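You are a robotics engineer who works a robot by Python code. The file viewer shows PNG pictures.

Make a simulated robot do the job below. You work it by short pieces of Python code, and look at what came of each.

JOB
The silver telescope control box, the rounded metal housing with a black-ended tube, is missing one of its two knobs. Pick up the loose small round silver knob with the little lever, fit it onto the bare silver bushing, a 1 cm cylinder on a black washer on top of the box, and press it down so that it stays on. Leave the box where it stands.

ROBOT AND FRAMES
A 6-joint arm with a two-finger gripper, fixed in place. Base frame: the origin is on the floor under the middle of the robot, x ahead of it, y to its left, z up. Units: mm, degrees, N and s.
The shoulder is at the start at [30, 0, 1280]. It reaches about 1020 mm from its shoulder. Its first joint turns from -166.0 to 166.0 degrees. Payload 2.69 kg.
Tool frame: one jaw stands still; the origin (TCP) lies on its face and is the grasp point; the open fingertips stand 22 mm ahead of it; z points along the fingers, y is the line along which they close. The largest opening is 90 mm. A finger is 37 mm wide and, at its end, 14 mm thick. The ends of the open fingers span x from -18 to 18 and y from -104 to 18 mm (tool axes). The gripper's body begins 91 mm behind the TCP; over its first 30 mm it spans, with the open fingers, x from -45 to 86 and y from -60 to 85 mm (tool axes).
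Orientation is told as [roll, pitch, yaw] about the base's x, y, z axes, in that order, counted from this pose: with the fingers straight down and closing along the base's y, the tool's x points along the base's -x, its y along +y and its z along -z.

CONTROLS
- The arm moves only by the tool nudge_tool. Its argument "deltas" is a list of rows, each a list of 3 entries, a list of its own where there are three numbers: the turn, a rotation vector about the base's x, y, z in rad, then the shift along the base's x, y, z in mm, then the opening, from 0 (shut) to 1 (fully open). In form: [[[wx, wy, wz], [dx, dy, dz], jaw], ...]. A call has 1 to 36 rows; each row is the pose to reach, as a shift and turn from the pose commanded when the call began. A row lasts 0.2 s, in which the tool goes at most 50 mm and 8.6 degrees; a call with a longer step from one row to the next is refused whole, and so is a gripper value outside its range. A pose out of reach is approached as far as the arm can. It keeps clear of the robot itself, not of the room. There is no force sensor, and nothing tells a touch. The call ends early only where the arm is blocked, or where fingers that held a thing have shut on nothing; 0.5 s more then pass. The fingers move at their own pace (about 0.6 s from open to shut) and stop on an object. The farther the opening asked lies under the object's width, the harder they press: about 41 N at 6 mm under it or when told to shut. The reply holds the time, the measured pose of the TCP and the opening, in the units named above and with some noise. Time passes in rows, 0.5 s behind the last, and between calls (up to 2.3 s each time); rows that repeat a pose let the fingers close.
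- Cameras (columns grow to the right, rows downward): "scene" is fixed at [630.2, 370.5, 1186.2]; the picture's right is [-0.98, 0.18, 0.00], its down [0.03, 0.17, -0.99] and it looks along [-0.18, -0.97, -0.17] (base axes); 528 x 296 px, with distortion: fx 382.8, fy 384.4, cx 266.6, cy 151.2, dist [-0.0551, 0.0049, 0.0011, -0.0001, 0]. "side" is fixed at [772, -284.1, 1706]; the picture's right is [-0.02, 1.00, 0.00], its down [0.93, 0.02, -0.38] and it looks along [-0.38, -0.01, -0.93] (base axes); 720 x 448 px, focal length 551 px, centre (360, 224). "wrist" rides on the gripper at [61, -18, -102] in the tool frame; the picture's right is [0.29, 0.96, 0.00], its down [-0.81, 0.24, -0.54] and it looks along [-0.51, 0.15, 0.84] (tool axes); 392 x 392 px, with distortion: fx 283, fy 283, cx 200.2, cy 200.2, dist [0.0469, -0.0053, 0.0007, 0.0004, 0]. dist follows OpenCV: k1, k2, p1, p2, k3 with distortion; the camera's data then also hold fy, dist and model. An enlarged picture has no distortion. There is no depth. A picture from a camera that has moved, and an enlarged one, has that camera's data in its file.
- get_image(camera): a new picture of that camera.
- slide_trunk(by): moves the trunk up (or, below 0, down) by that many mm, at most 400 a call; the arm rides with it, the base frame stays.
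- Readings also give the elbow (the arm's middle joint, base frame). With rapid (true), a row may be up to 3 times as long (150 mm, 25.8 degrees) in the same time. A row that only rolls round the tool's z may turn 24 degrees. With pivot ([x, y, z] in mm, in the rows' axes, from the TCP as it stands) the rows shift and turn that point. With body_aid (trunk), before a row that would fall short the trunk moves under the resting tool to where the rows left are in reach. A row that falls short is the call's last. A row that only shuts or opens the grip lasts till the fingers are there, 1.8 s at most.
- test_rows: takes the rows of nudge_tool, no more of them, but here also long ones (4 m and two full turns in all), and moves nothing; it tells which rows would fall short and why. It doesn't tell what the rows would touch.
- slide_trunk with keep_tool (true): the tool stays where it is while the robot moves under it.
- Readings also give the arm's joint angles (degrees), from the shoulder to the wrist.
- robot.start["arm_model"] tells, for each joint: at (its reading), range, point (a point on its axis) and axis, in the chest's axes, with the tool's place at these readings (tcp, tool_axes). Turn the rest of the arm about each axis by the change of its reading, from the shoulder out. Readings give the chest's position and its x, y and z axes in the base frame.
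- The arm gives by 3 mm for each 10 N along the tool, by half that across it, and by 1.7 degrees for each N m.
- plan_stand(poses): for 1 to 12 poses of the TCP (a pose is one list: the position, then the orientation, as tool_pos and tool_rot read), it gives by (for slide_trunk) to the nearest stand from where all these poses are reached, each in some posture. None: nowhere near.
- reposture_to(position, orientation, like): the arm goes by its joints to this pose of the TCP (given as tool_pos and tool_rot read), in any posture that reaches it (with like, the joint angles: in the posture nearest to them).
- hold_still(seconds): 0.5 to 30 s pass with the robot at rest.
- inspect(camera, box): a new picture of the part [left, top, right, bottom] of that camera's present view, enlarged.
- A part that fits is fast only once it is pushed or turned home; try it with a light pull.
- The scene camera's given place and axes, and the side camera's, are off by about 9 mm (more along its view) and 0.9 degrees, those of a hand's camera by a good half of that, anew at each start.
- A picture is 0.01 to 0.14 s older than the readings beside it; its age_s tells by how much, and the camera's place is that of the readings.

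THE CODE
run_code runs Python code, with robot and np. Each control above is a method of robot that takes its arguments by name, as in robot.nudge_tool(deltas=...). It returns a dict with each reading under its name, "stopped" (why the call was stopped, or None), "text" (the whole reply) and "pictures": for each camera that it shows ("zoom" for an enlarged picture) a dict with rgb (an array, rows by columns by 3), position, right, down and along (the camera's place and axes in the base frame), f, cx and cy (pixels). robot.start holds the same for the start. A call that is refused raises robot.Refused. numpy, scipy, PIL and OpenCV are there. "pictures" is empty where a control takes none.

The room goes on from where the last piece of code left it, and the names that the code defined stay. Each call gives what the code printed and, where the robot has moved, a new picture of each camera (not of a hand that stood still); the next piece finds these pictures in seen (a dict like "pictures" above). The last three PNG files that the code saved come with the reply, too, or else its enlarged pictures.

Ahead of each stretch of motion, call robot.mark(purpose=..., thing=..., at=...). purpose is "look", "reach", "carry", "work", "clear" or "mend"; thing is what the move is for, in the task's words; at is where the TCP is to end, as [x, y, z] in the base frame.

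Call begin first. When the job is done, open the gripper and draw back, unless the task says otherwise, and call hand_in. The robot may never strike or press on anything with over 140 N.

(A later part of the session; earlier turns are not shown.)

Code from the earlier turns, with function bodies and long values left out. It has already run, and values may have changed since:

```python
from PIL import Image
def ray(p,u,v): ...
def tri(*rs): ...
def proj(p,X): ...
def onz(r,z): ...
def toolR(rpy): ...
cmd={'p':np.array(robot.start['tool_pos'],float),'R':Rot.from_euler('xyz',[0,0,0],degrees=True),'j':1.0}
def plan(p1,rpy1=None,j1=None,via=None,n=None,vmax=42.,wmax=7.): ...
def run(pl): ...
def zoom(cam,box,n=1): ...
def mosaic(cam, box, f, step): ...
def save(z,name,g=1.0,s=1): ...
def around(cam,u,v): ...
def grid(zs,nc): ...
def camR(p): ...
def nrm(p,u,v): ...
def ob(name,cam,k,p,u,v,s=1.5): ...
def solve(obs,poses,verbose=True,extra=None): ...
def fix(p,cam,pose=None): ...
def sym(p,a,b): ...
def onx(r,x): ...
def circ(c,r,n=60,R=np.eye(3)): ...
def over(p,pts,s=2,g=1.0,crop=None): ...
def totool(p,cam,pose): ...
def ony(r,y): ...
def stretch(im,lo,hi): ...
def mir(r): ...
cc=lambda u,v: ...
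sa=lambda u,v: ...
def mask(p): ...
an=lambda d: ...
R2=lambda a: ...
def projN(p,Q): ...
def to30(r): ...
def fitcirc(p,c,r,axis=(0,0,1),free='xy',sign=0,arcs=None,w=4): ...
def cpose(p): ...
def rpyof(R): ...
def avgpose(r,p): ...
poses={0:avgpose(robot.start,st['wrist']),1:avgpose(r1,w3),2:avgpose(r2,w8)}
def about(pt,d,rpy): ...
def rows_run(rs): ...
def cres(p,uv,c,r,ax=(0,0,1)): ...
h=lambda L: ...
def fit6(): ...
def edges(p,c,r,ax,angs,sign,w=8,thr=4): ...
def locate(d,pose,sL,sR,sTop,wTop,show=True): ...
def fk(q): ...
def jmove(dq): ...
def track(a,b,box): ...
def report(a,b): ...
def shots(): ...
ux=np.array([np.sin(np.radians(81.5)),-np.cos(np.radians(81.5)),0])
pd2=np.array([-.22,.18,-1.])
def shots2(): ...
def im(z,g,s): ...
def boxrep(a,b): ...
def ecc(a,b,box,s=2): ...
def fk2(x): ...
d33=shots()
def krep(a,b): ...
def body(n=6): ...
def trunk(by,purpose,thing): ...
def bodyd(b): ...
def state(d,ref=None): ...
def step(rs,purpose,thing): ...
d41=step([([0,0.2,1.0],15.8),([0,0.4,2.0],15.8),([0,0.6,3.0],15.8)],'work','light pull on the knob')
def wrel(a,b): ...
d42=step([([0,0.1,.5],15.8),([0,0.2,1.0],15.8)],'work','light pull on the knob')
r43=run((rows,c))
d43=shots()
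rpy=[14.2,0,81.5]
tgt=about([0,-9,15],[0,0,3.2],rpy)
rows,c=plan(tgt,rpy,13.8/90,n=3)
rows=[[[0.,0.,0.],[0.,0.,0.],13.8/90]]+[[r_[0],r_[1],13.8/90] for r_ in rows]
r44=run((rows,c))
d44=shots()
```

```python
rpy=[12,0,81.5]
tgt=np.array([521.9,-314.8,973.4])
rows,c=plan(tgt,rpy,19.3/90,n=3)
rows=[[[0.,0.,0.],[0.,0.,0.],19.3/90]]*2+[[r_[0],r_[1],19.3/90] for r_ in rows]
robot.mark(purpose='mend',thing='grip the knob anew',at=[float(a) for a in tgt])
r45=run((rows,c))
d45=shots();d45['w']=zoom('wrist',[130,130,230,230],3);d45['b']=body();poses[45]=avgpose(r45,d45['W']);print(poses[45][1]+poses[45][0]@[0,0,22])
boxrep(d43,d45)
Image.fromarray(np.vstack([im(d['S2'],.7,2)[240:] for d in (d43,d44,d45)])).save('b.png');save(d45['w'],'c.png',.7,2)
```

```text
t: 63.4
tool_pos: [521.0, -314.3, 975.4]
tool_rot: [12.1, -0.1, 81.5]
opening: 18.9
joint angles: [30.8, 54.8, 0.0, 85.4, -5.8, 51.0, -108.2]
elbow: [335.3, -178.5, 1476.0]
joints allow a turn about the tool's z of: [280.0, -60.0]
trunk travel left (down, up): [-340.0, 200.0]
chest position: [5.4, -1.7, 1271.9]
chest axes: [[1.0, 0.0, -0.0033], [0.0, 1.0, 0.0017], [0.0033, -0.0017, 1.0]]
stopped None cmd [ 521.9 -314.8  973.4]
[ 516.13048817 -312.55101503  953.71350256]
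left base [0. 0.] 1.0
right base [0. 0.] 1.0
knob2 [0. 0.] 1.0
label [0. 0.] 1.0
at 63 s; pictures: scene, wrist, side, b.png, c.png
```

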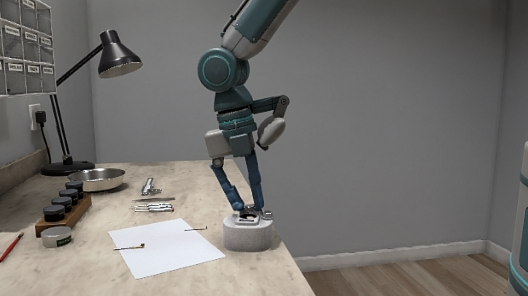

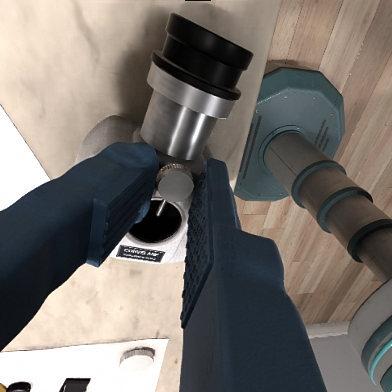

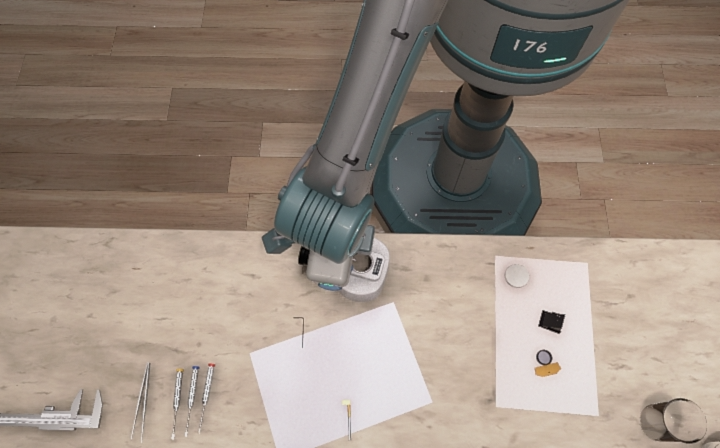

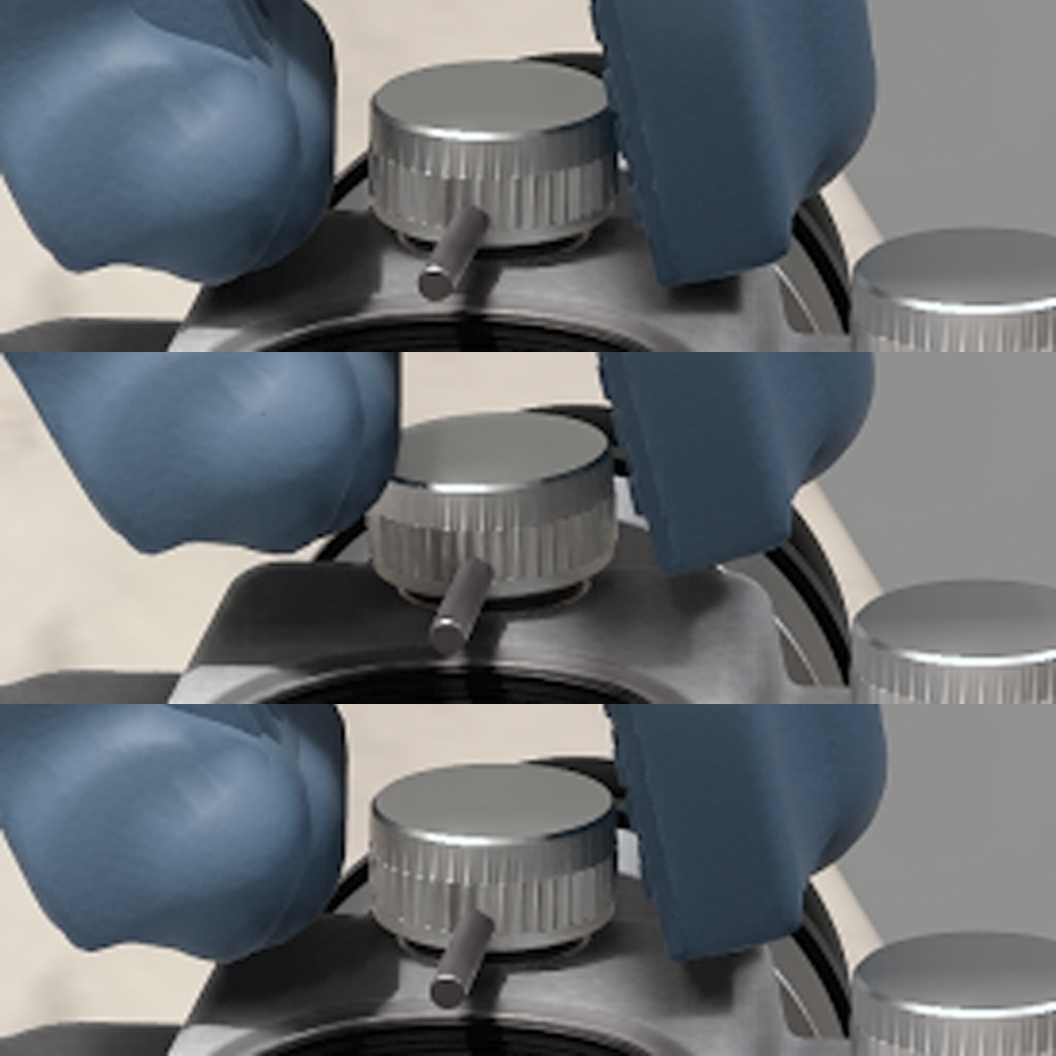

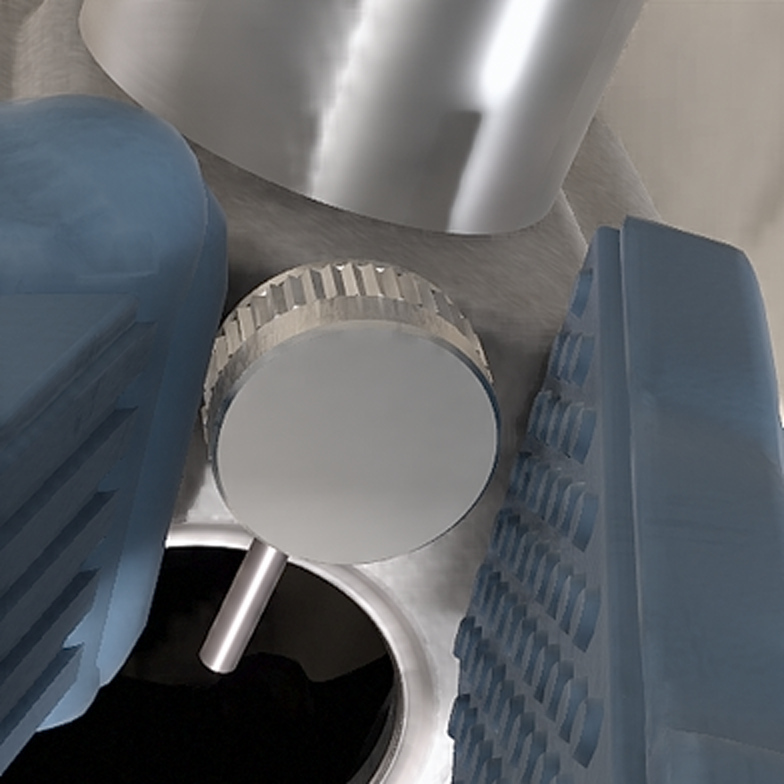

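```python
def settle(s=1.5):
    r=robot.hold_still(seconds=s);print(r['t'],r['tool_pos'],r['opening'],r['chest position'],r['chest axes'][2])
    d=shots();d['w']=zoom('wrist',[130,130,230,230],3);d['b']=body(8);d['r']=r;return d
print('before settling');bodyd(d45['b'])
d45b=settle(1.0);bodyd(d45b['b'])
a=0.8*ux+[0,-0.3,-1.0]
d46=step([(a*.6,19.3),(a,19.3),(a,13.8),(a,13.8),(a,13.8),(a,13.8),(a+[0,0,1.5],13.8),(a+[0,0,3.5],13.8),(a+[0,0,4.8],13.8)],'work','light pull on the knob');bodyd(d46['b'])
d46b=settle(1.0);state(d46b,d45b);boxrep(d45b,d46b)
```

```text
before settling
torso shift [-0.065 -0.08  -1.574] [-0.24  0.21  0.12 -0.25] [-0.4   4.34] [-0.44  4.48] [-1.98  3.95]
64.4 [521.3, -314.3, 975.1] 18.9 [5.5, -1.8, 1271.9] [0.0034, -0.0018, 1.0]
torso shift [-0.072 -0.018 -1.522] [-0.08  0.07  0.04 -0.08] [-0.36  4.43] [-0.38  4.54] [-1.62  3.64]
66.8 [522.5, -313.6, 977.3] cmd [ 522.7 -315.2  977.2] 15.2 [30.7, 54.8, 0.0, 85.0, -5.7, 51.6, -108.2] [5.5, -1.8, 1271.9] [0.0034, -0.0018, 1.0] None
torso shift [-0.126 -0.04  -1.511] [-0.08  0.07  0.04 -0.09] [-0.25  4.33] [-0.29  4.46] [-1.71  3.46]
67.8 [522.5, -313.6, 977.2] 15.2 [5.5, -1.8, 1271.9] [0.0033, -0.0018, 1.0]
torso shift [-0.123 -0.05  -1.517] [-0.07  0.06  0.03 -0.07] [-0.33  4.35] [-0.34  4.48] [-1.74  3.46]
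knob [ 0.04 -4.02] 0.77
fixed [-1.09 -1.85] 1.0
moving [ 2.59 -3.43] 0.83
box [ 0.   -0.11] 0.99
left base [ 0.   -0.11] 0.99
right base [ 0.   -0.11] 0.99
knob2 [ 0.   -0.11] 0.95
label [ 0.   -0.11] 0.97
at 68 s; pictures: scene, wrist, side, b.png, c.png
```

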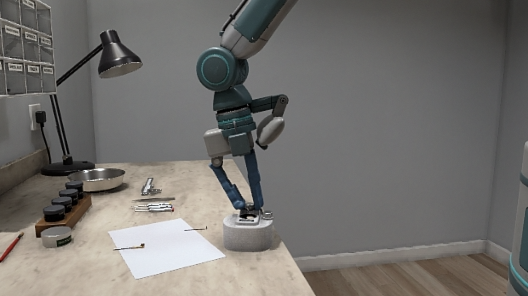

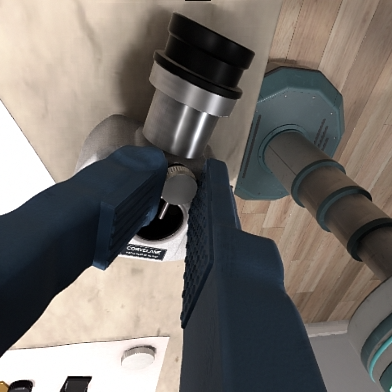

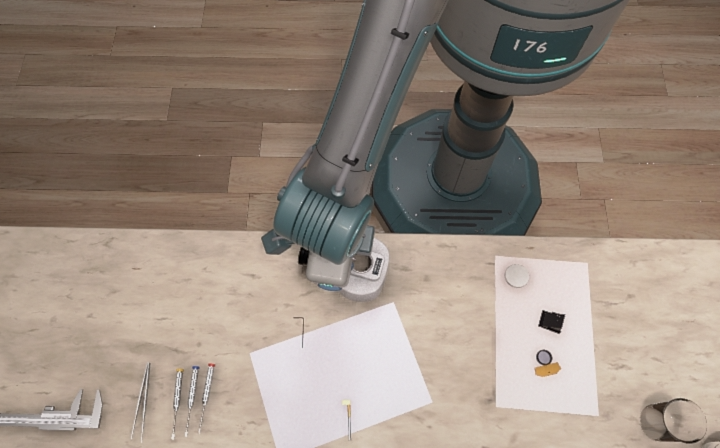

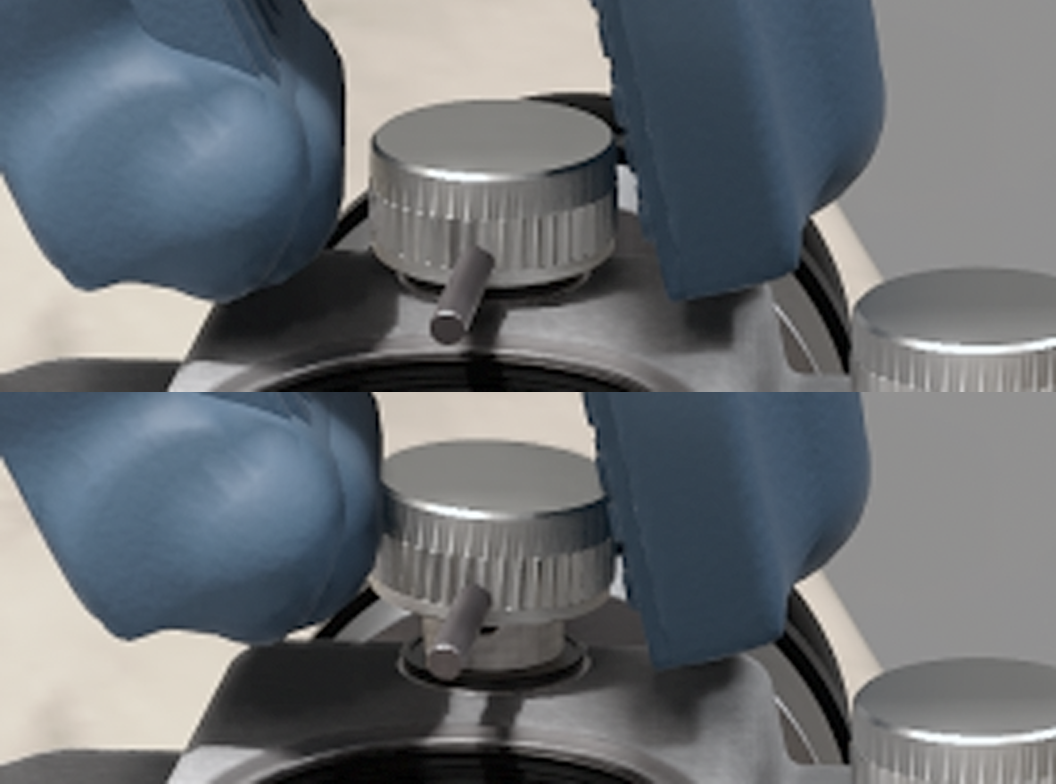

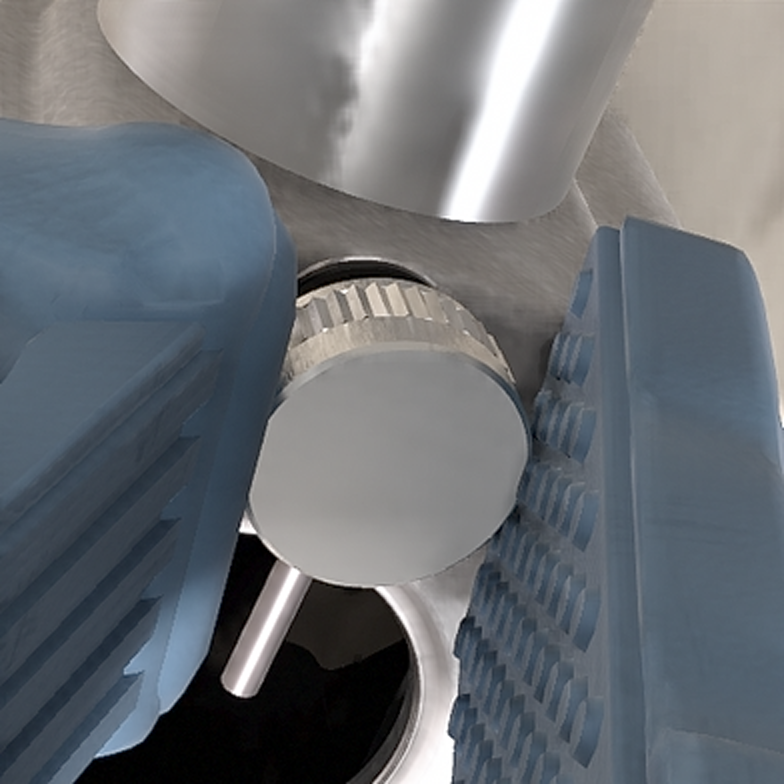

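```python
d47=step([([0,0,1.3],13.8),([0,0,3.5],13.8),([0,0,5.0],13.8)],'mend','lift the knob clear of the bushing');bodyd(d47['b'])
d47b=settle(1.0);bodyd(d47b['b']);boxrep(d46b,d47b)
save(d47b['S2'],'b.png',.7,2);save(d47b['W'],'c.png',.7,2)
```

```text
68.9 [523.9, -313.2, 983.3] cmd [ 522.7 -315.2  982.2] 15.2 [30.7, 54.3, 0.0, 84.9, -5.6, 52.2, -108.3] [5.5, -1.8, 1271.9] [0.0034, -0.0018, 1.0] None
torso shift [-0.116 -0.005 -1.512] [-0.06  0.05  0.03 -0.06] [-0.22  4.41] [-0.24  4.53] [-1.57  3.47]
69.9 [524.2, -313.2, 983.8] 15.2 [5.5, -1.8, 1271.9] [0.0034, -0.0018, 1.0]
torso shift [-0.069 -0.019 -1.53 ] [-0.07  0.06  0.04 -0.07] [-0.34  4.45] [-0.4   4.57] [-1.63  3.66]
left base [0. 0.] 0.99
right base [-0.22 -0.11] 0.99
knob2 [-0.45 -0.11] 0.87
label [-0.11 -0.11] 0.96
at 70 s; pictures: scene, wrist, side, b.png, c.png
```

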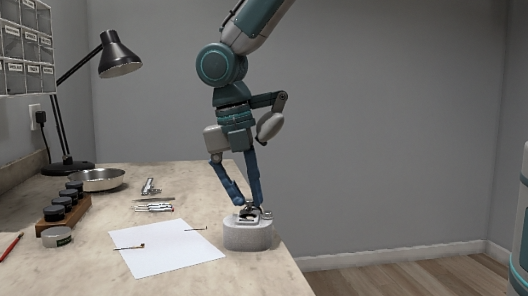

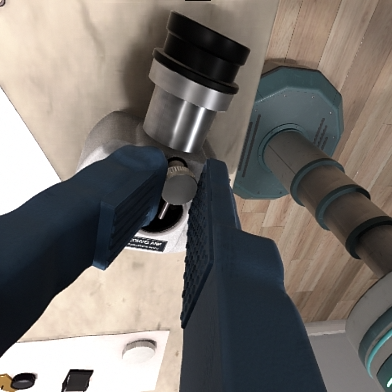

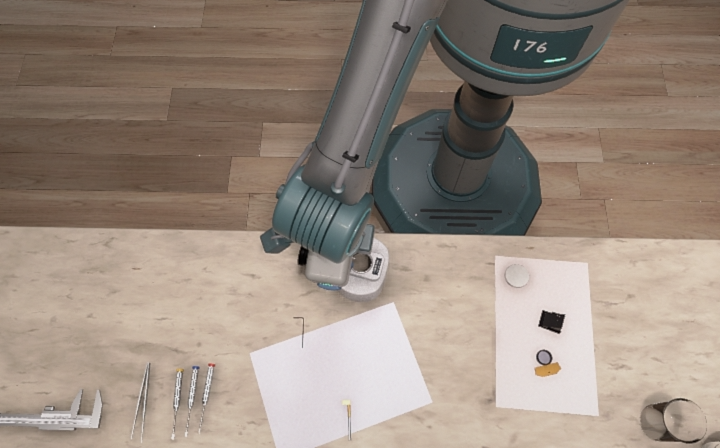

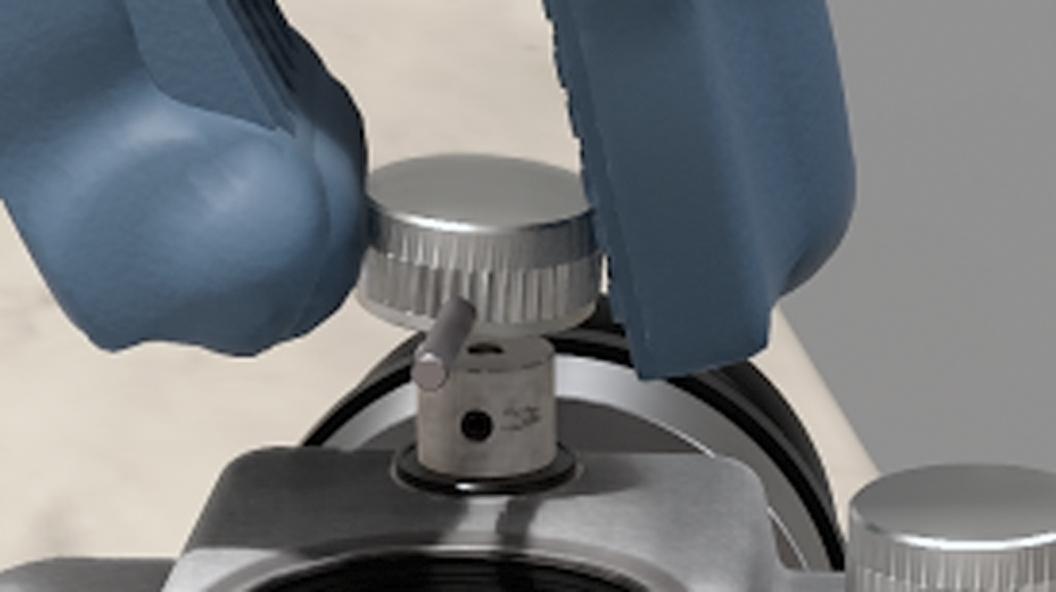

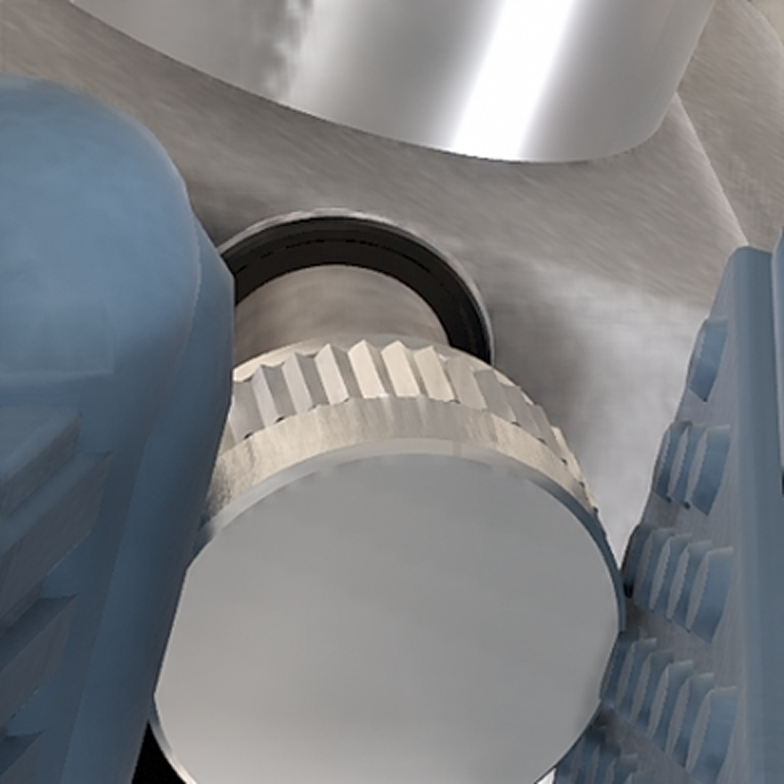

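```python
rpy=[14.8,0,81.5]
tgt=about([0,-10.4,19.5],[-0.5,0.3,-1.0],rpy)
rows,c=plan(tgt,rpy,n=8)
for r_,dz in zip(rows,[4,12,19,21,17,9,2.5,0]): r_[1][2]+=dz
robot.mark(purpose='mend',thing='knob onto the bare silver bushing again',at=[float(a) for a in tgt])
r48=run((rows,c))
d48=shots();d48['WK']=zoom('wrist',[154,160,204,210],6);poses[48]=avgpose(r48,d48['W'])
save(d48['WK'],'a.png',.7,2);save(d48['S2'],'b.png',.7,2);save(d48['W'],'c.png',.7,2)
```

```text
t: 71.9
tool_pos: [523.2, -313.6, 981.3]
tool_rot: [15.0, 0.0, 81.4]
opening: 14.8
joint angles: [30.3, 55.8, 0.0, 82.4, -6.6, 55.6, -107.3]
elbow: [340.0, -178.8, 1466.7]
joints allow a turn about the tool's z of: [280.0, -60.0]
trunk travel left (down, up): [-340.0, 200.0]
chest position: [5.7, -1.9, 1271.9]
chest axes: [[1.0, 0.0, -0.0036], [0.0, 1.0, 0.0019], [0.0036, -0.0019, 1.0]]
stopped None cmd [ 523.22 -315.07  981.47]
at 72 s; pictures: scene, wrist, side, a.png, b.png, c.png
```

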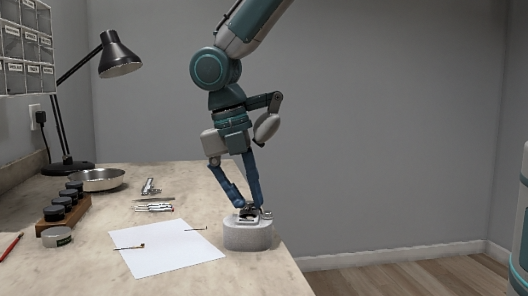

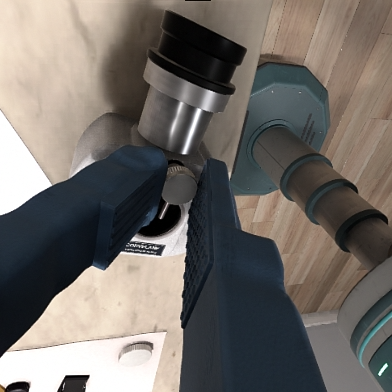

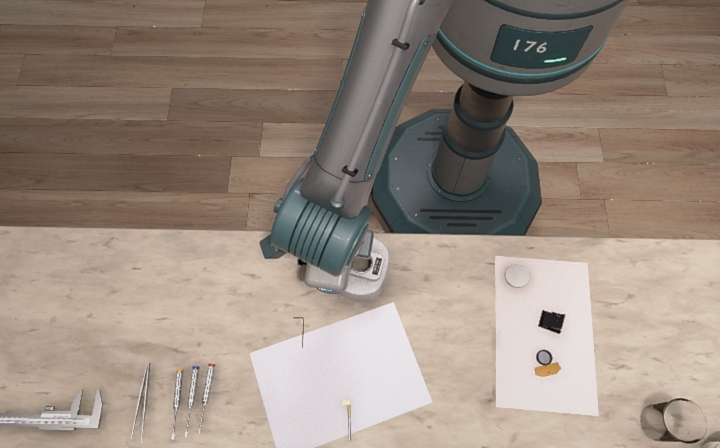

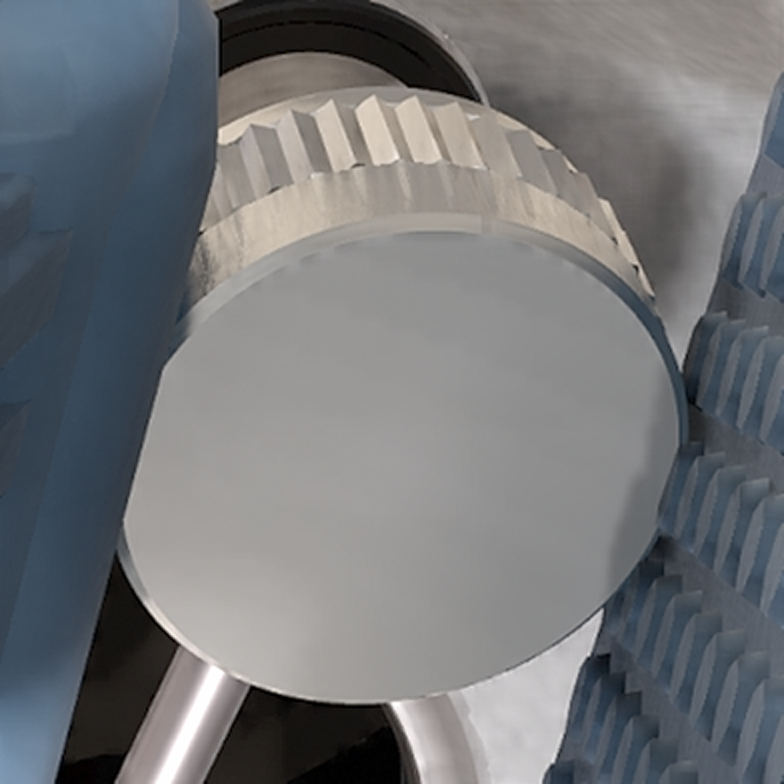

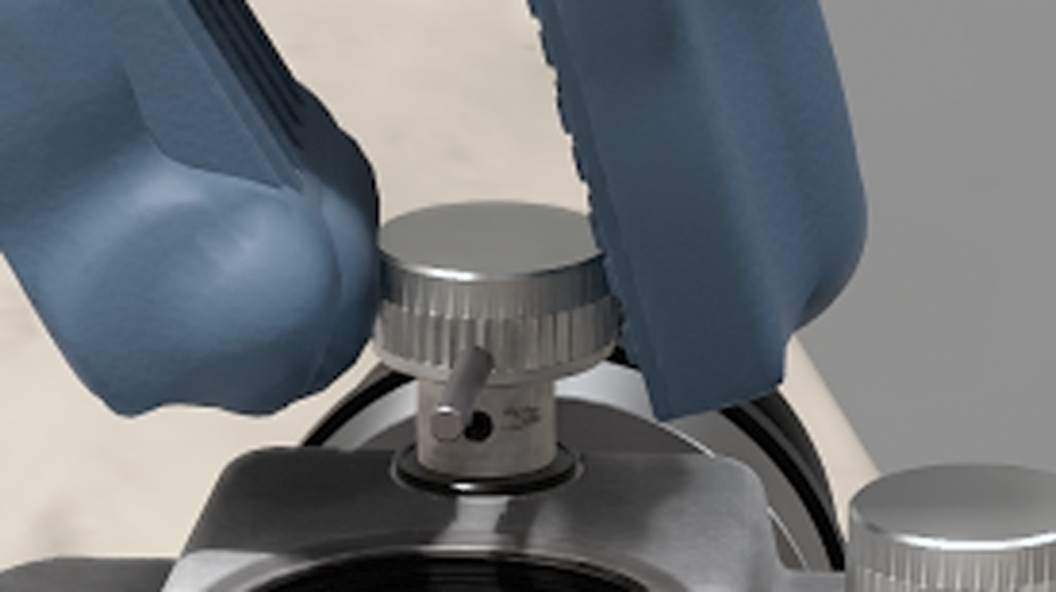

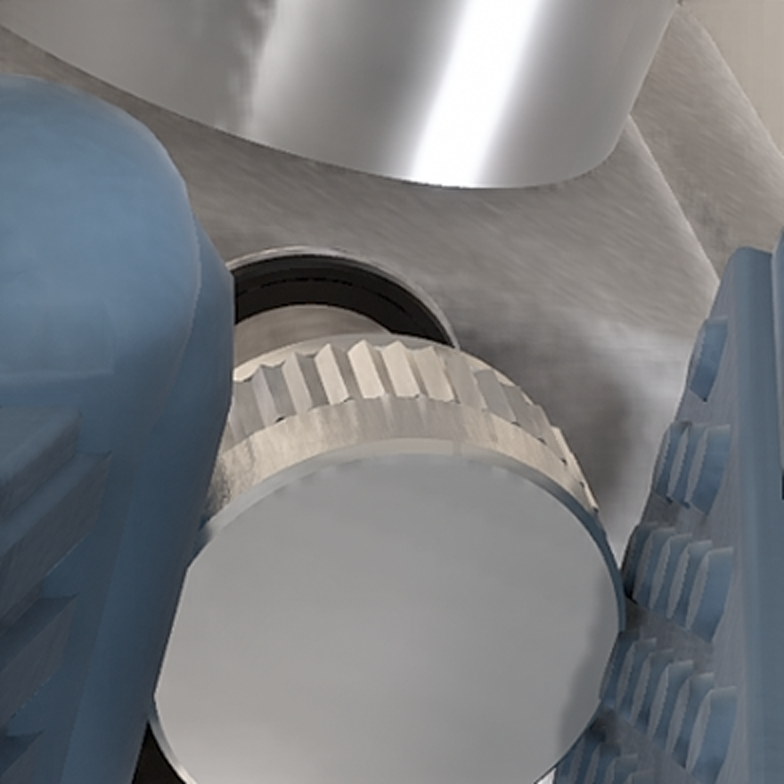

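```python
d49=step([([0.4,-0.15,0.4],13.8),([0.7,-0.3,0.6],13.8)],'mend','knob onto the bare silver bushing again')
d49b=settle(1.0);g0=bodyd(d49b['b']);boxrep(d48,d49b)
d49b['WK']=zoom('wrist',[154,160,204,210],6);poses[49]=avgpose(d49b['r'],d49b['W'])
save(d49b['S2'],'b.png',.7,2);save(d49b['W'],'c.png',.7,2)
print(track(d48['S2'],d49b['S2'],(380,190,600,340)),track(d48['W'],d49b['W'],(250,235,420,320)))
```

```text
72.5 [524.4, -315.1, 983.1] cmd [ 523.9 -315.4  982.1] 15.6 [30.3, 55.8, 0.0, 82.3, -6.6, 55.8, -107.4] [5.6, -1.8, 1271.9] [0.0034, -0.0018, 1.0] None
73.5 [524.4, -315.1, 983.0] 15.6 [5.6, -1.8, 1271.9] [0.0034, -0.0018, 1.0]
torso shift [-0.024 -0.021 -1.54 ] [-0.07  0.06  0.03 -0.07] [-0.51  4.44] [-0.53  4.61] [-1.63  3.82]
left base [0. 0.] 1.0
right base [0. 0.] 1.0
knob2 [0. 0.] 1.0
label [0. 0.] 1.0
(array([ -6.5, -19.5]), 0.9906954169273376) (array([0.5, 7.5]), 0.9873650670051575)
at 73 s; pictures: scene, wrist, side, b.png, c.png
```

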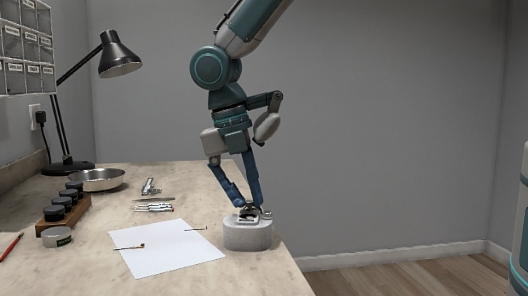

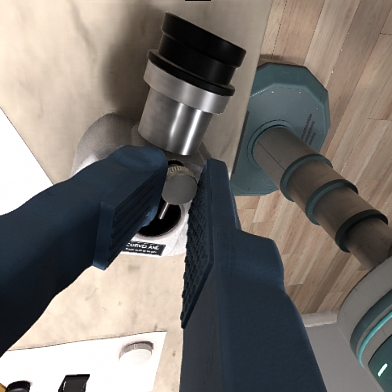

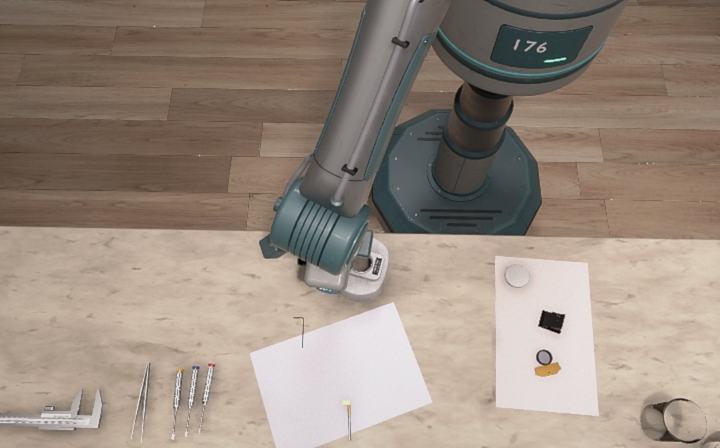

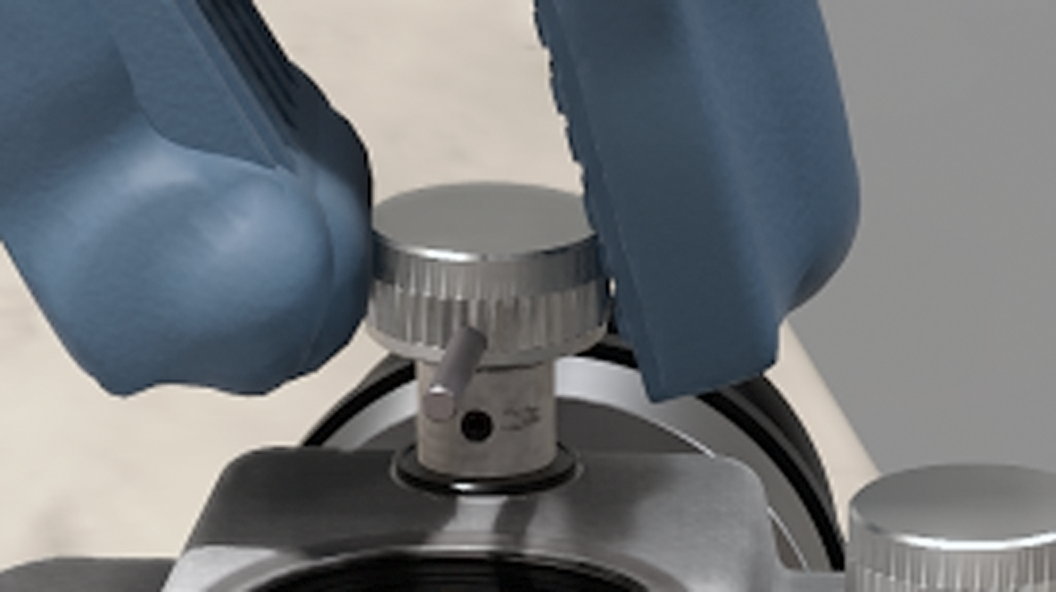

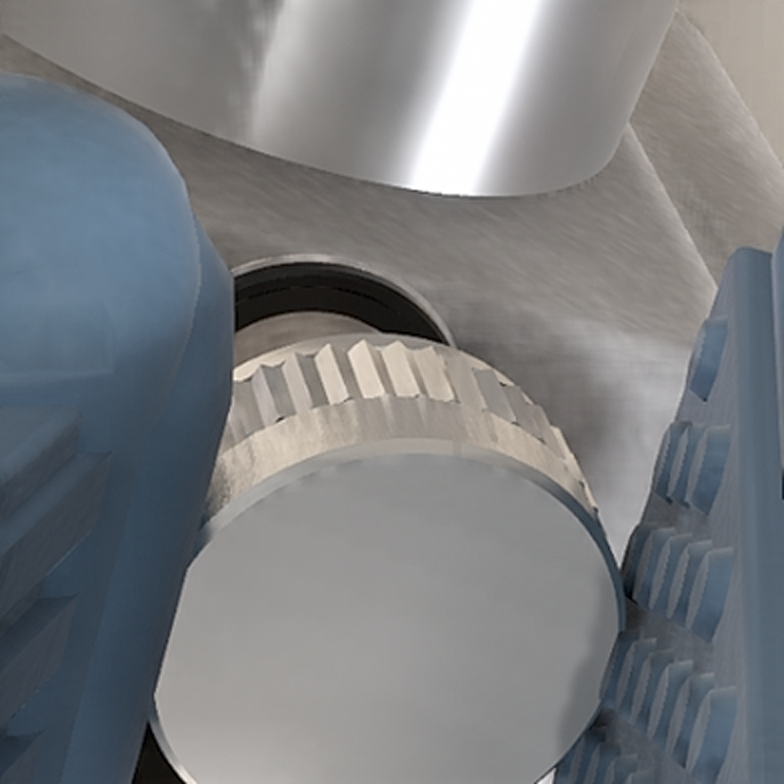

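```python
def gauge(d):
    x=bodyd(d['b'])-g0;print('gauge',x.round(3),'as pull N: from x %.1f, from y %.1f'%(x[0]/.05,-x[1]/.03))
def show(a,b):
    Image.fromarray(np.vstack([im(a['S2'],.7,2)[160:],im(b['S2'],.7,2)[160:]])).save('b.png');save(b['w'],'c.png',.7,2)
d50=step([([0.3,0.6,-.5],13.8),([0.45,0.7,-1.8],13.8),([0.55,0.6,-3.6],13.8),([0.6,0.55,-5.0],13.8)],'work','knob onto the bare silver bushing')
gauge(d50);boxrep(d49b,d50);show(d49b,d50)
```

```text
74.4 [523.8, -314.3, 978.0] cmd [ 524.5 -314.8  977.1] 14.7 [30.3, 56.3, 0.0, 82.1, -6.6, 55.5, -107.3] [5.5, -1.8, 1271.9] [0.0034, -0.0018, 1.0] None
torso shift [-0.124 -0.031 -1.541] [-0.14  0.12  0.07 -0.14] [-0.23  4.39] [-0.23  4.52] [-1.73  3.59]
gauge [-0.1   -0.01  -0.001] as pull N: from x -2.0, from y 0.3
left base [0. 0.] 0.99
right base [0. 0.] 1.0
knob2 [0. 0.] 0.98
label [0. 0.] 0.98
at 74 s; pictures: scene, wrist, side, b.png, c.png
```

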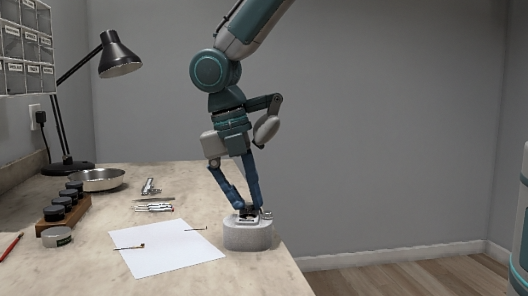

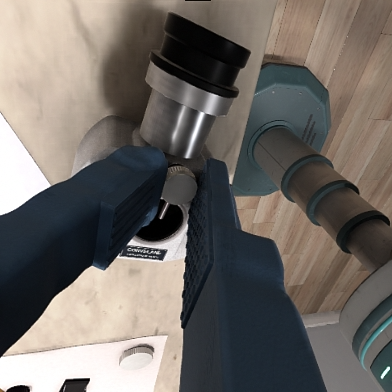

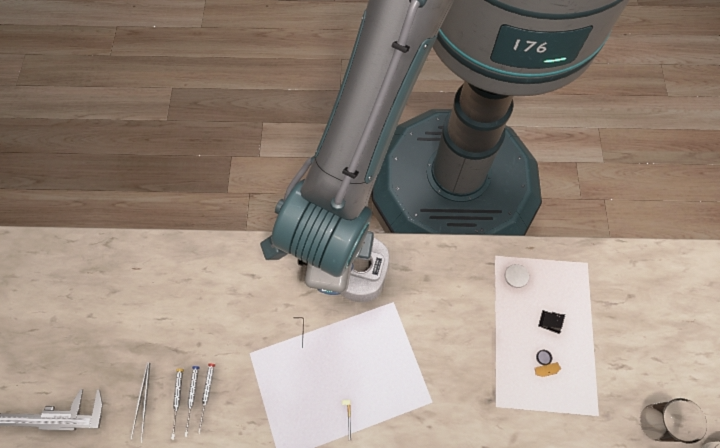

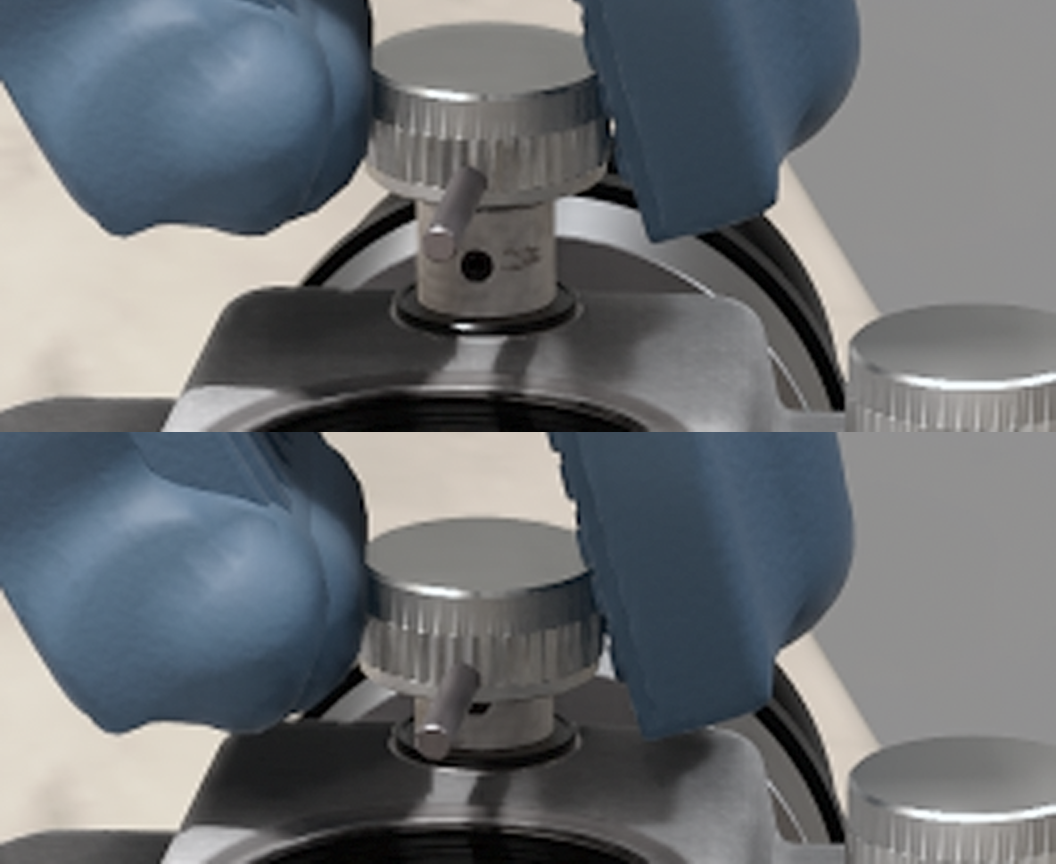

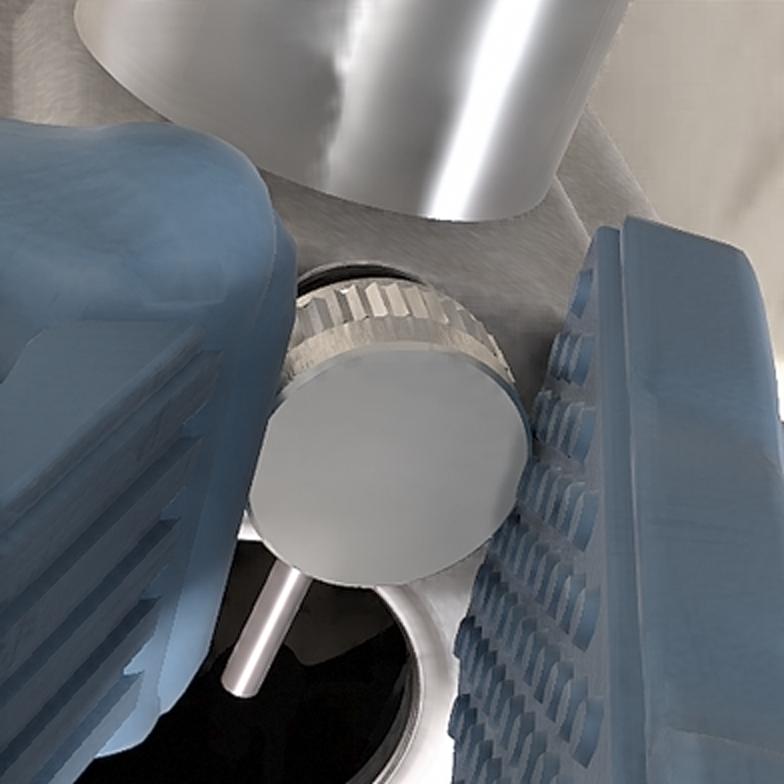

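```python
a=np.array([0.0,-0.1,-3.9]);p_seat=cmd['p']+a
d51=step([(a*.3,13.8),(a*.8,13.8),(a+1.5*pd2,13.8),(a+4.5*pd2,13.8),(a+7*pd2,13.8)],'work','press the knob down on the bushing')
gauge(d51);boxrep(d50,d51);show(d50,d51)
```

```text
75.6 [524.2, -314.8, 974.5] cmd [ 523.  -313.7  966.2] 14.7 [30.3, 56.6, 0.0, 82.2, -6.7, 54.7, -107.2] [4.0, -2.5, 1272.4] [0.0028, -0.0015, 1.0] None
torso shift [-0.483  0.292 -1.32 ] [-0.13  0.12  0.07 -0.14] [1.75 4.15] [1.76 4.16] [-0.44  1.99]
gauge [-0.459  0.313  0.22 ] as pull N: from x -9.2, from y -10.4
left base [-0.11  0.  ] 0.99
right base [-0.11  0.  ] 0.99
knob2 [-0.22  0.  ] 0.95
label [-0.11  0.  ] 0.99
at 76 s; pictures: scene, wrist, side, b.png, c.png
```

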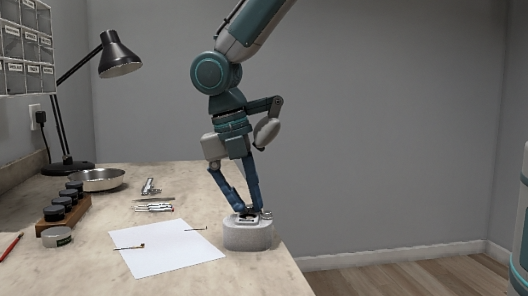

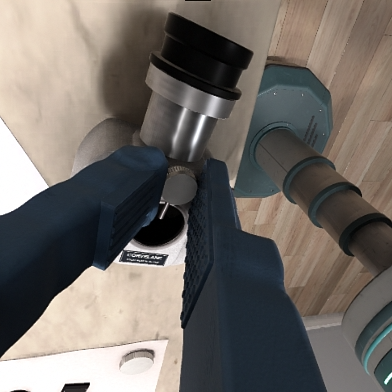

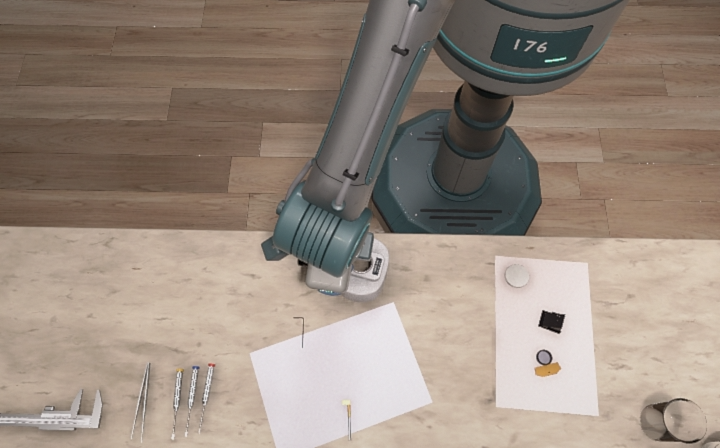

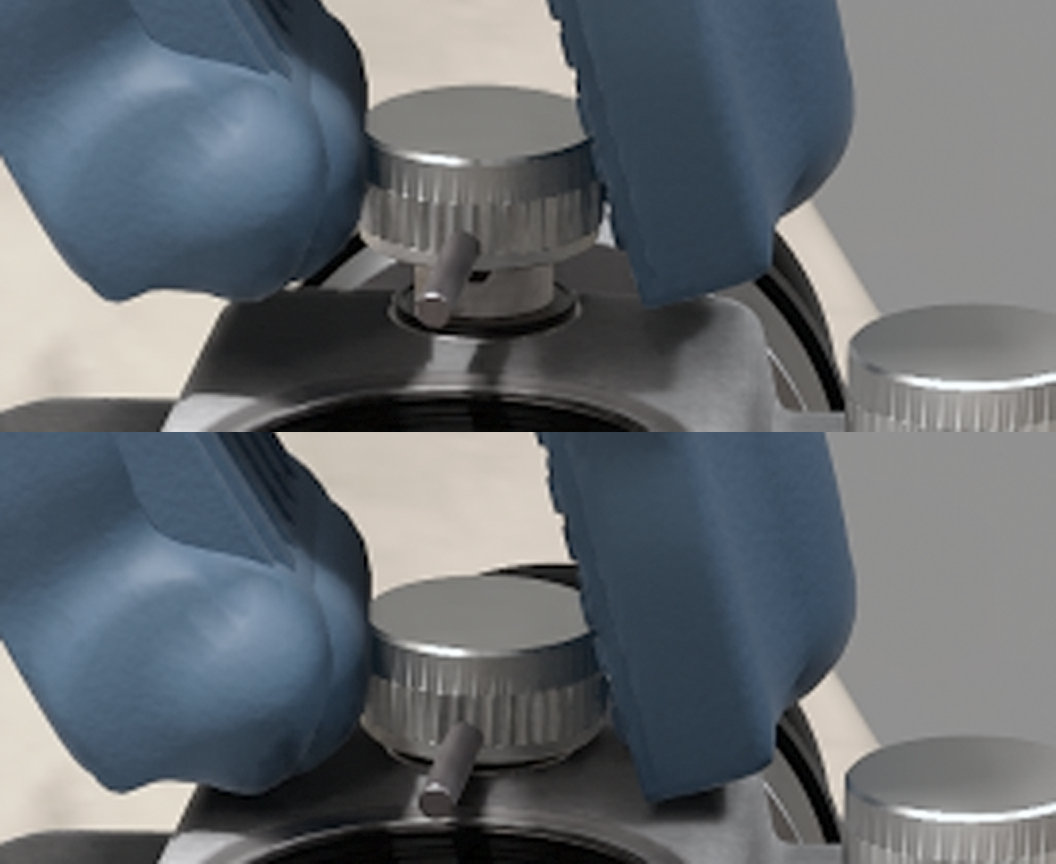

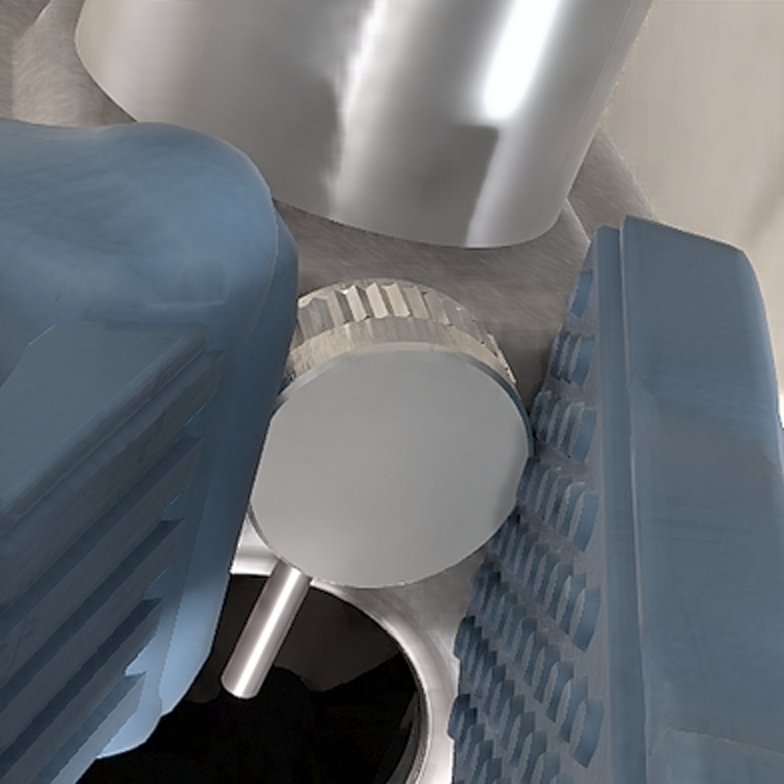

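```python
d52=step([(2.5*pd2,13.8),(5*pd2,13.8),(6*pd2,13.8)],'work','press the knob down on the bushing')
gauge(d52);boxrep(d51,d52)
d53=step([(-3*pd2,13.8),(-8*pd2,13.8),(-12*pd2,13.8),(-13*pd2,13.8)],'work','light pull on the knob')
gauge(d53);d53b=settle(1.0);gauge(d53b);boxrep(d51,d53b);show(d52,d53b)
```

```text
76.4 [523.9, -315.5, 972.7] cmd [ 521.7 -312.6  960.2] 14.7 [30.2, 56.9, 0.0, 81.9, -6.6, 54.8, -107.2] [3.3, -0.5, 1272.3] [0.0016, -0.001, 1.0] None
Traceback (most recent call last):
  File "code81", line 3, in <module>
    gauge(d52);boxrep(d51,d52)
    ~~~~~^^^^^
  File "code79", line 3, in gauge
    x=bodyd(d['b'])-g0;print('gauge',x.round(3),'as pull N: from x %.1f, from y %.1f'%(x[0]/.05,-x[1]/.03))
      ~~~~~^^^^^^^^
  File "code66", line 11, in bodyd
    d1,c1_=ecc(b35['B'],b['B'],(420,8,524,230),1);d1b,_=ecc(b35['B'],b['B'],(490,6,524,105),1);d2,c2_=ecc(b35['C'],b['C'],(60,90,290,250),1)
                                                        ~~~^^^^^^^^^^^^^^^^^^^^^^^^^^^^^^^^^^^
  File "code50", line 5, in ecc
    c,Wm=cv2.findTransformECC(A[y0:y1,x0:x1],Bm,Wm,cv2.MOTION_TRANSLATION,(3,100,1e-6),None,3)
         ~~~~~~~~~~~~~~~~~~~~^^^^^^^^^^^^^^^^^^^^^^^^^^^^^^^^^^^^^^^^^^^^^^^^^^^^^^^^^^^^^^^^^
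cv2.error: OpenCV(4.12.0) /io/opencv/modules/video/src/ecc.cpp:574: error: (-7:Iterations do not converge) NaN encountered. in function 'findTransformECC'
at 76 s; pictures: scene, wrist, side, 1525_zoom.png, 1526_zoom.png, 1527_zoom.png
```

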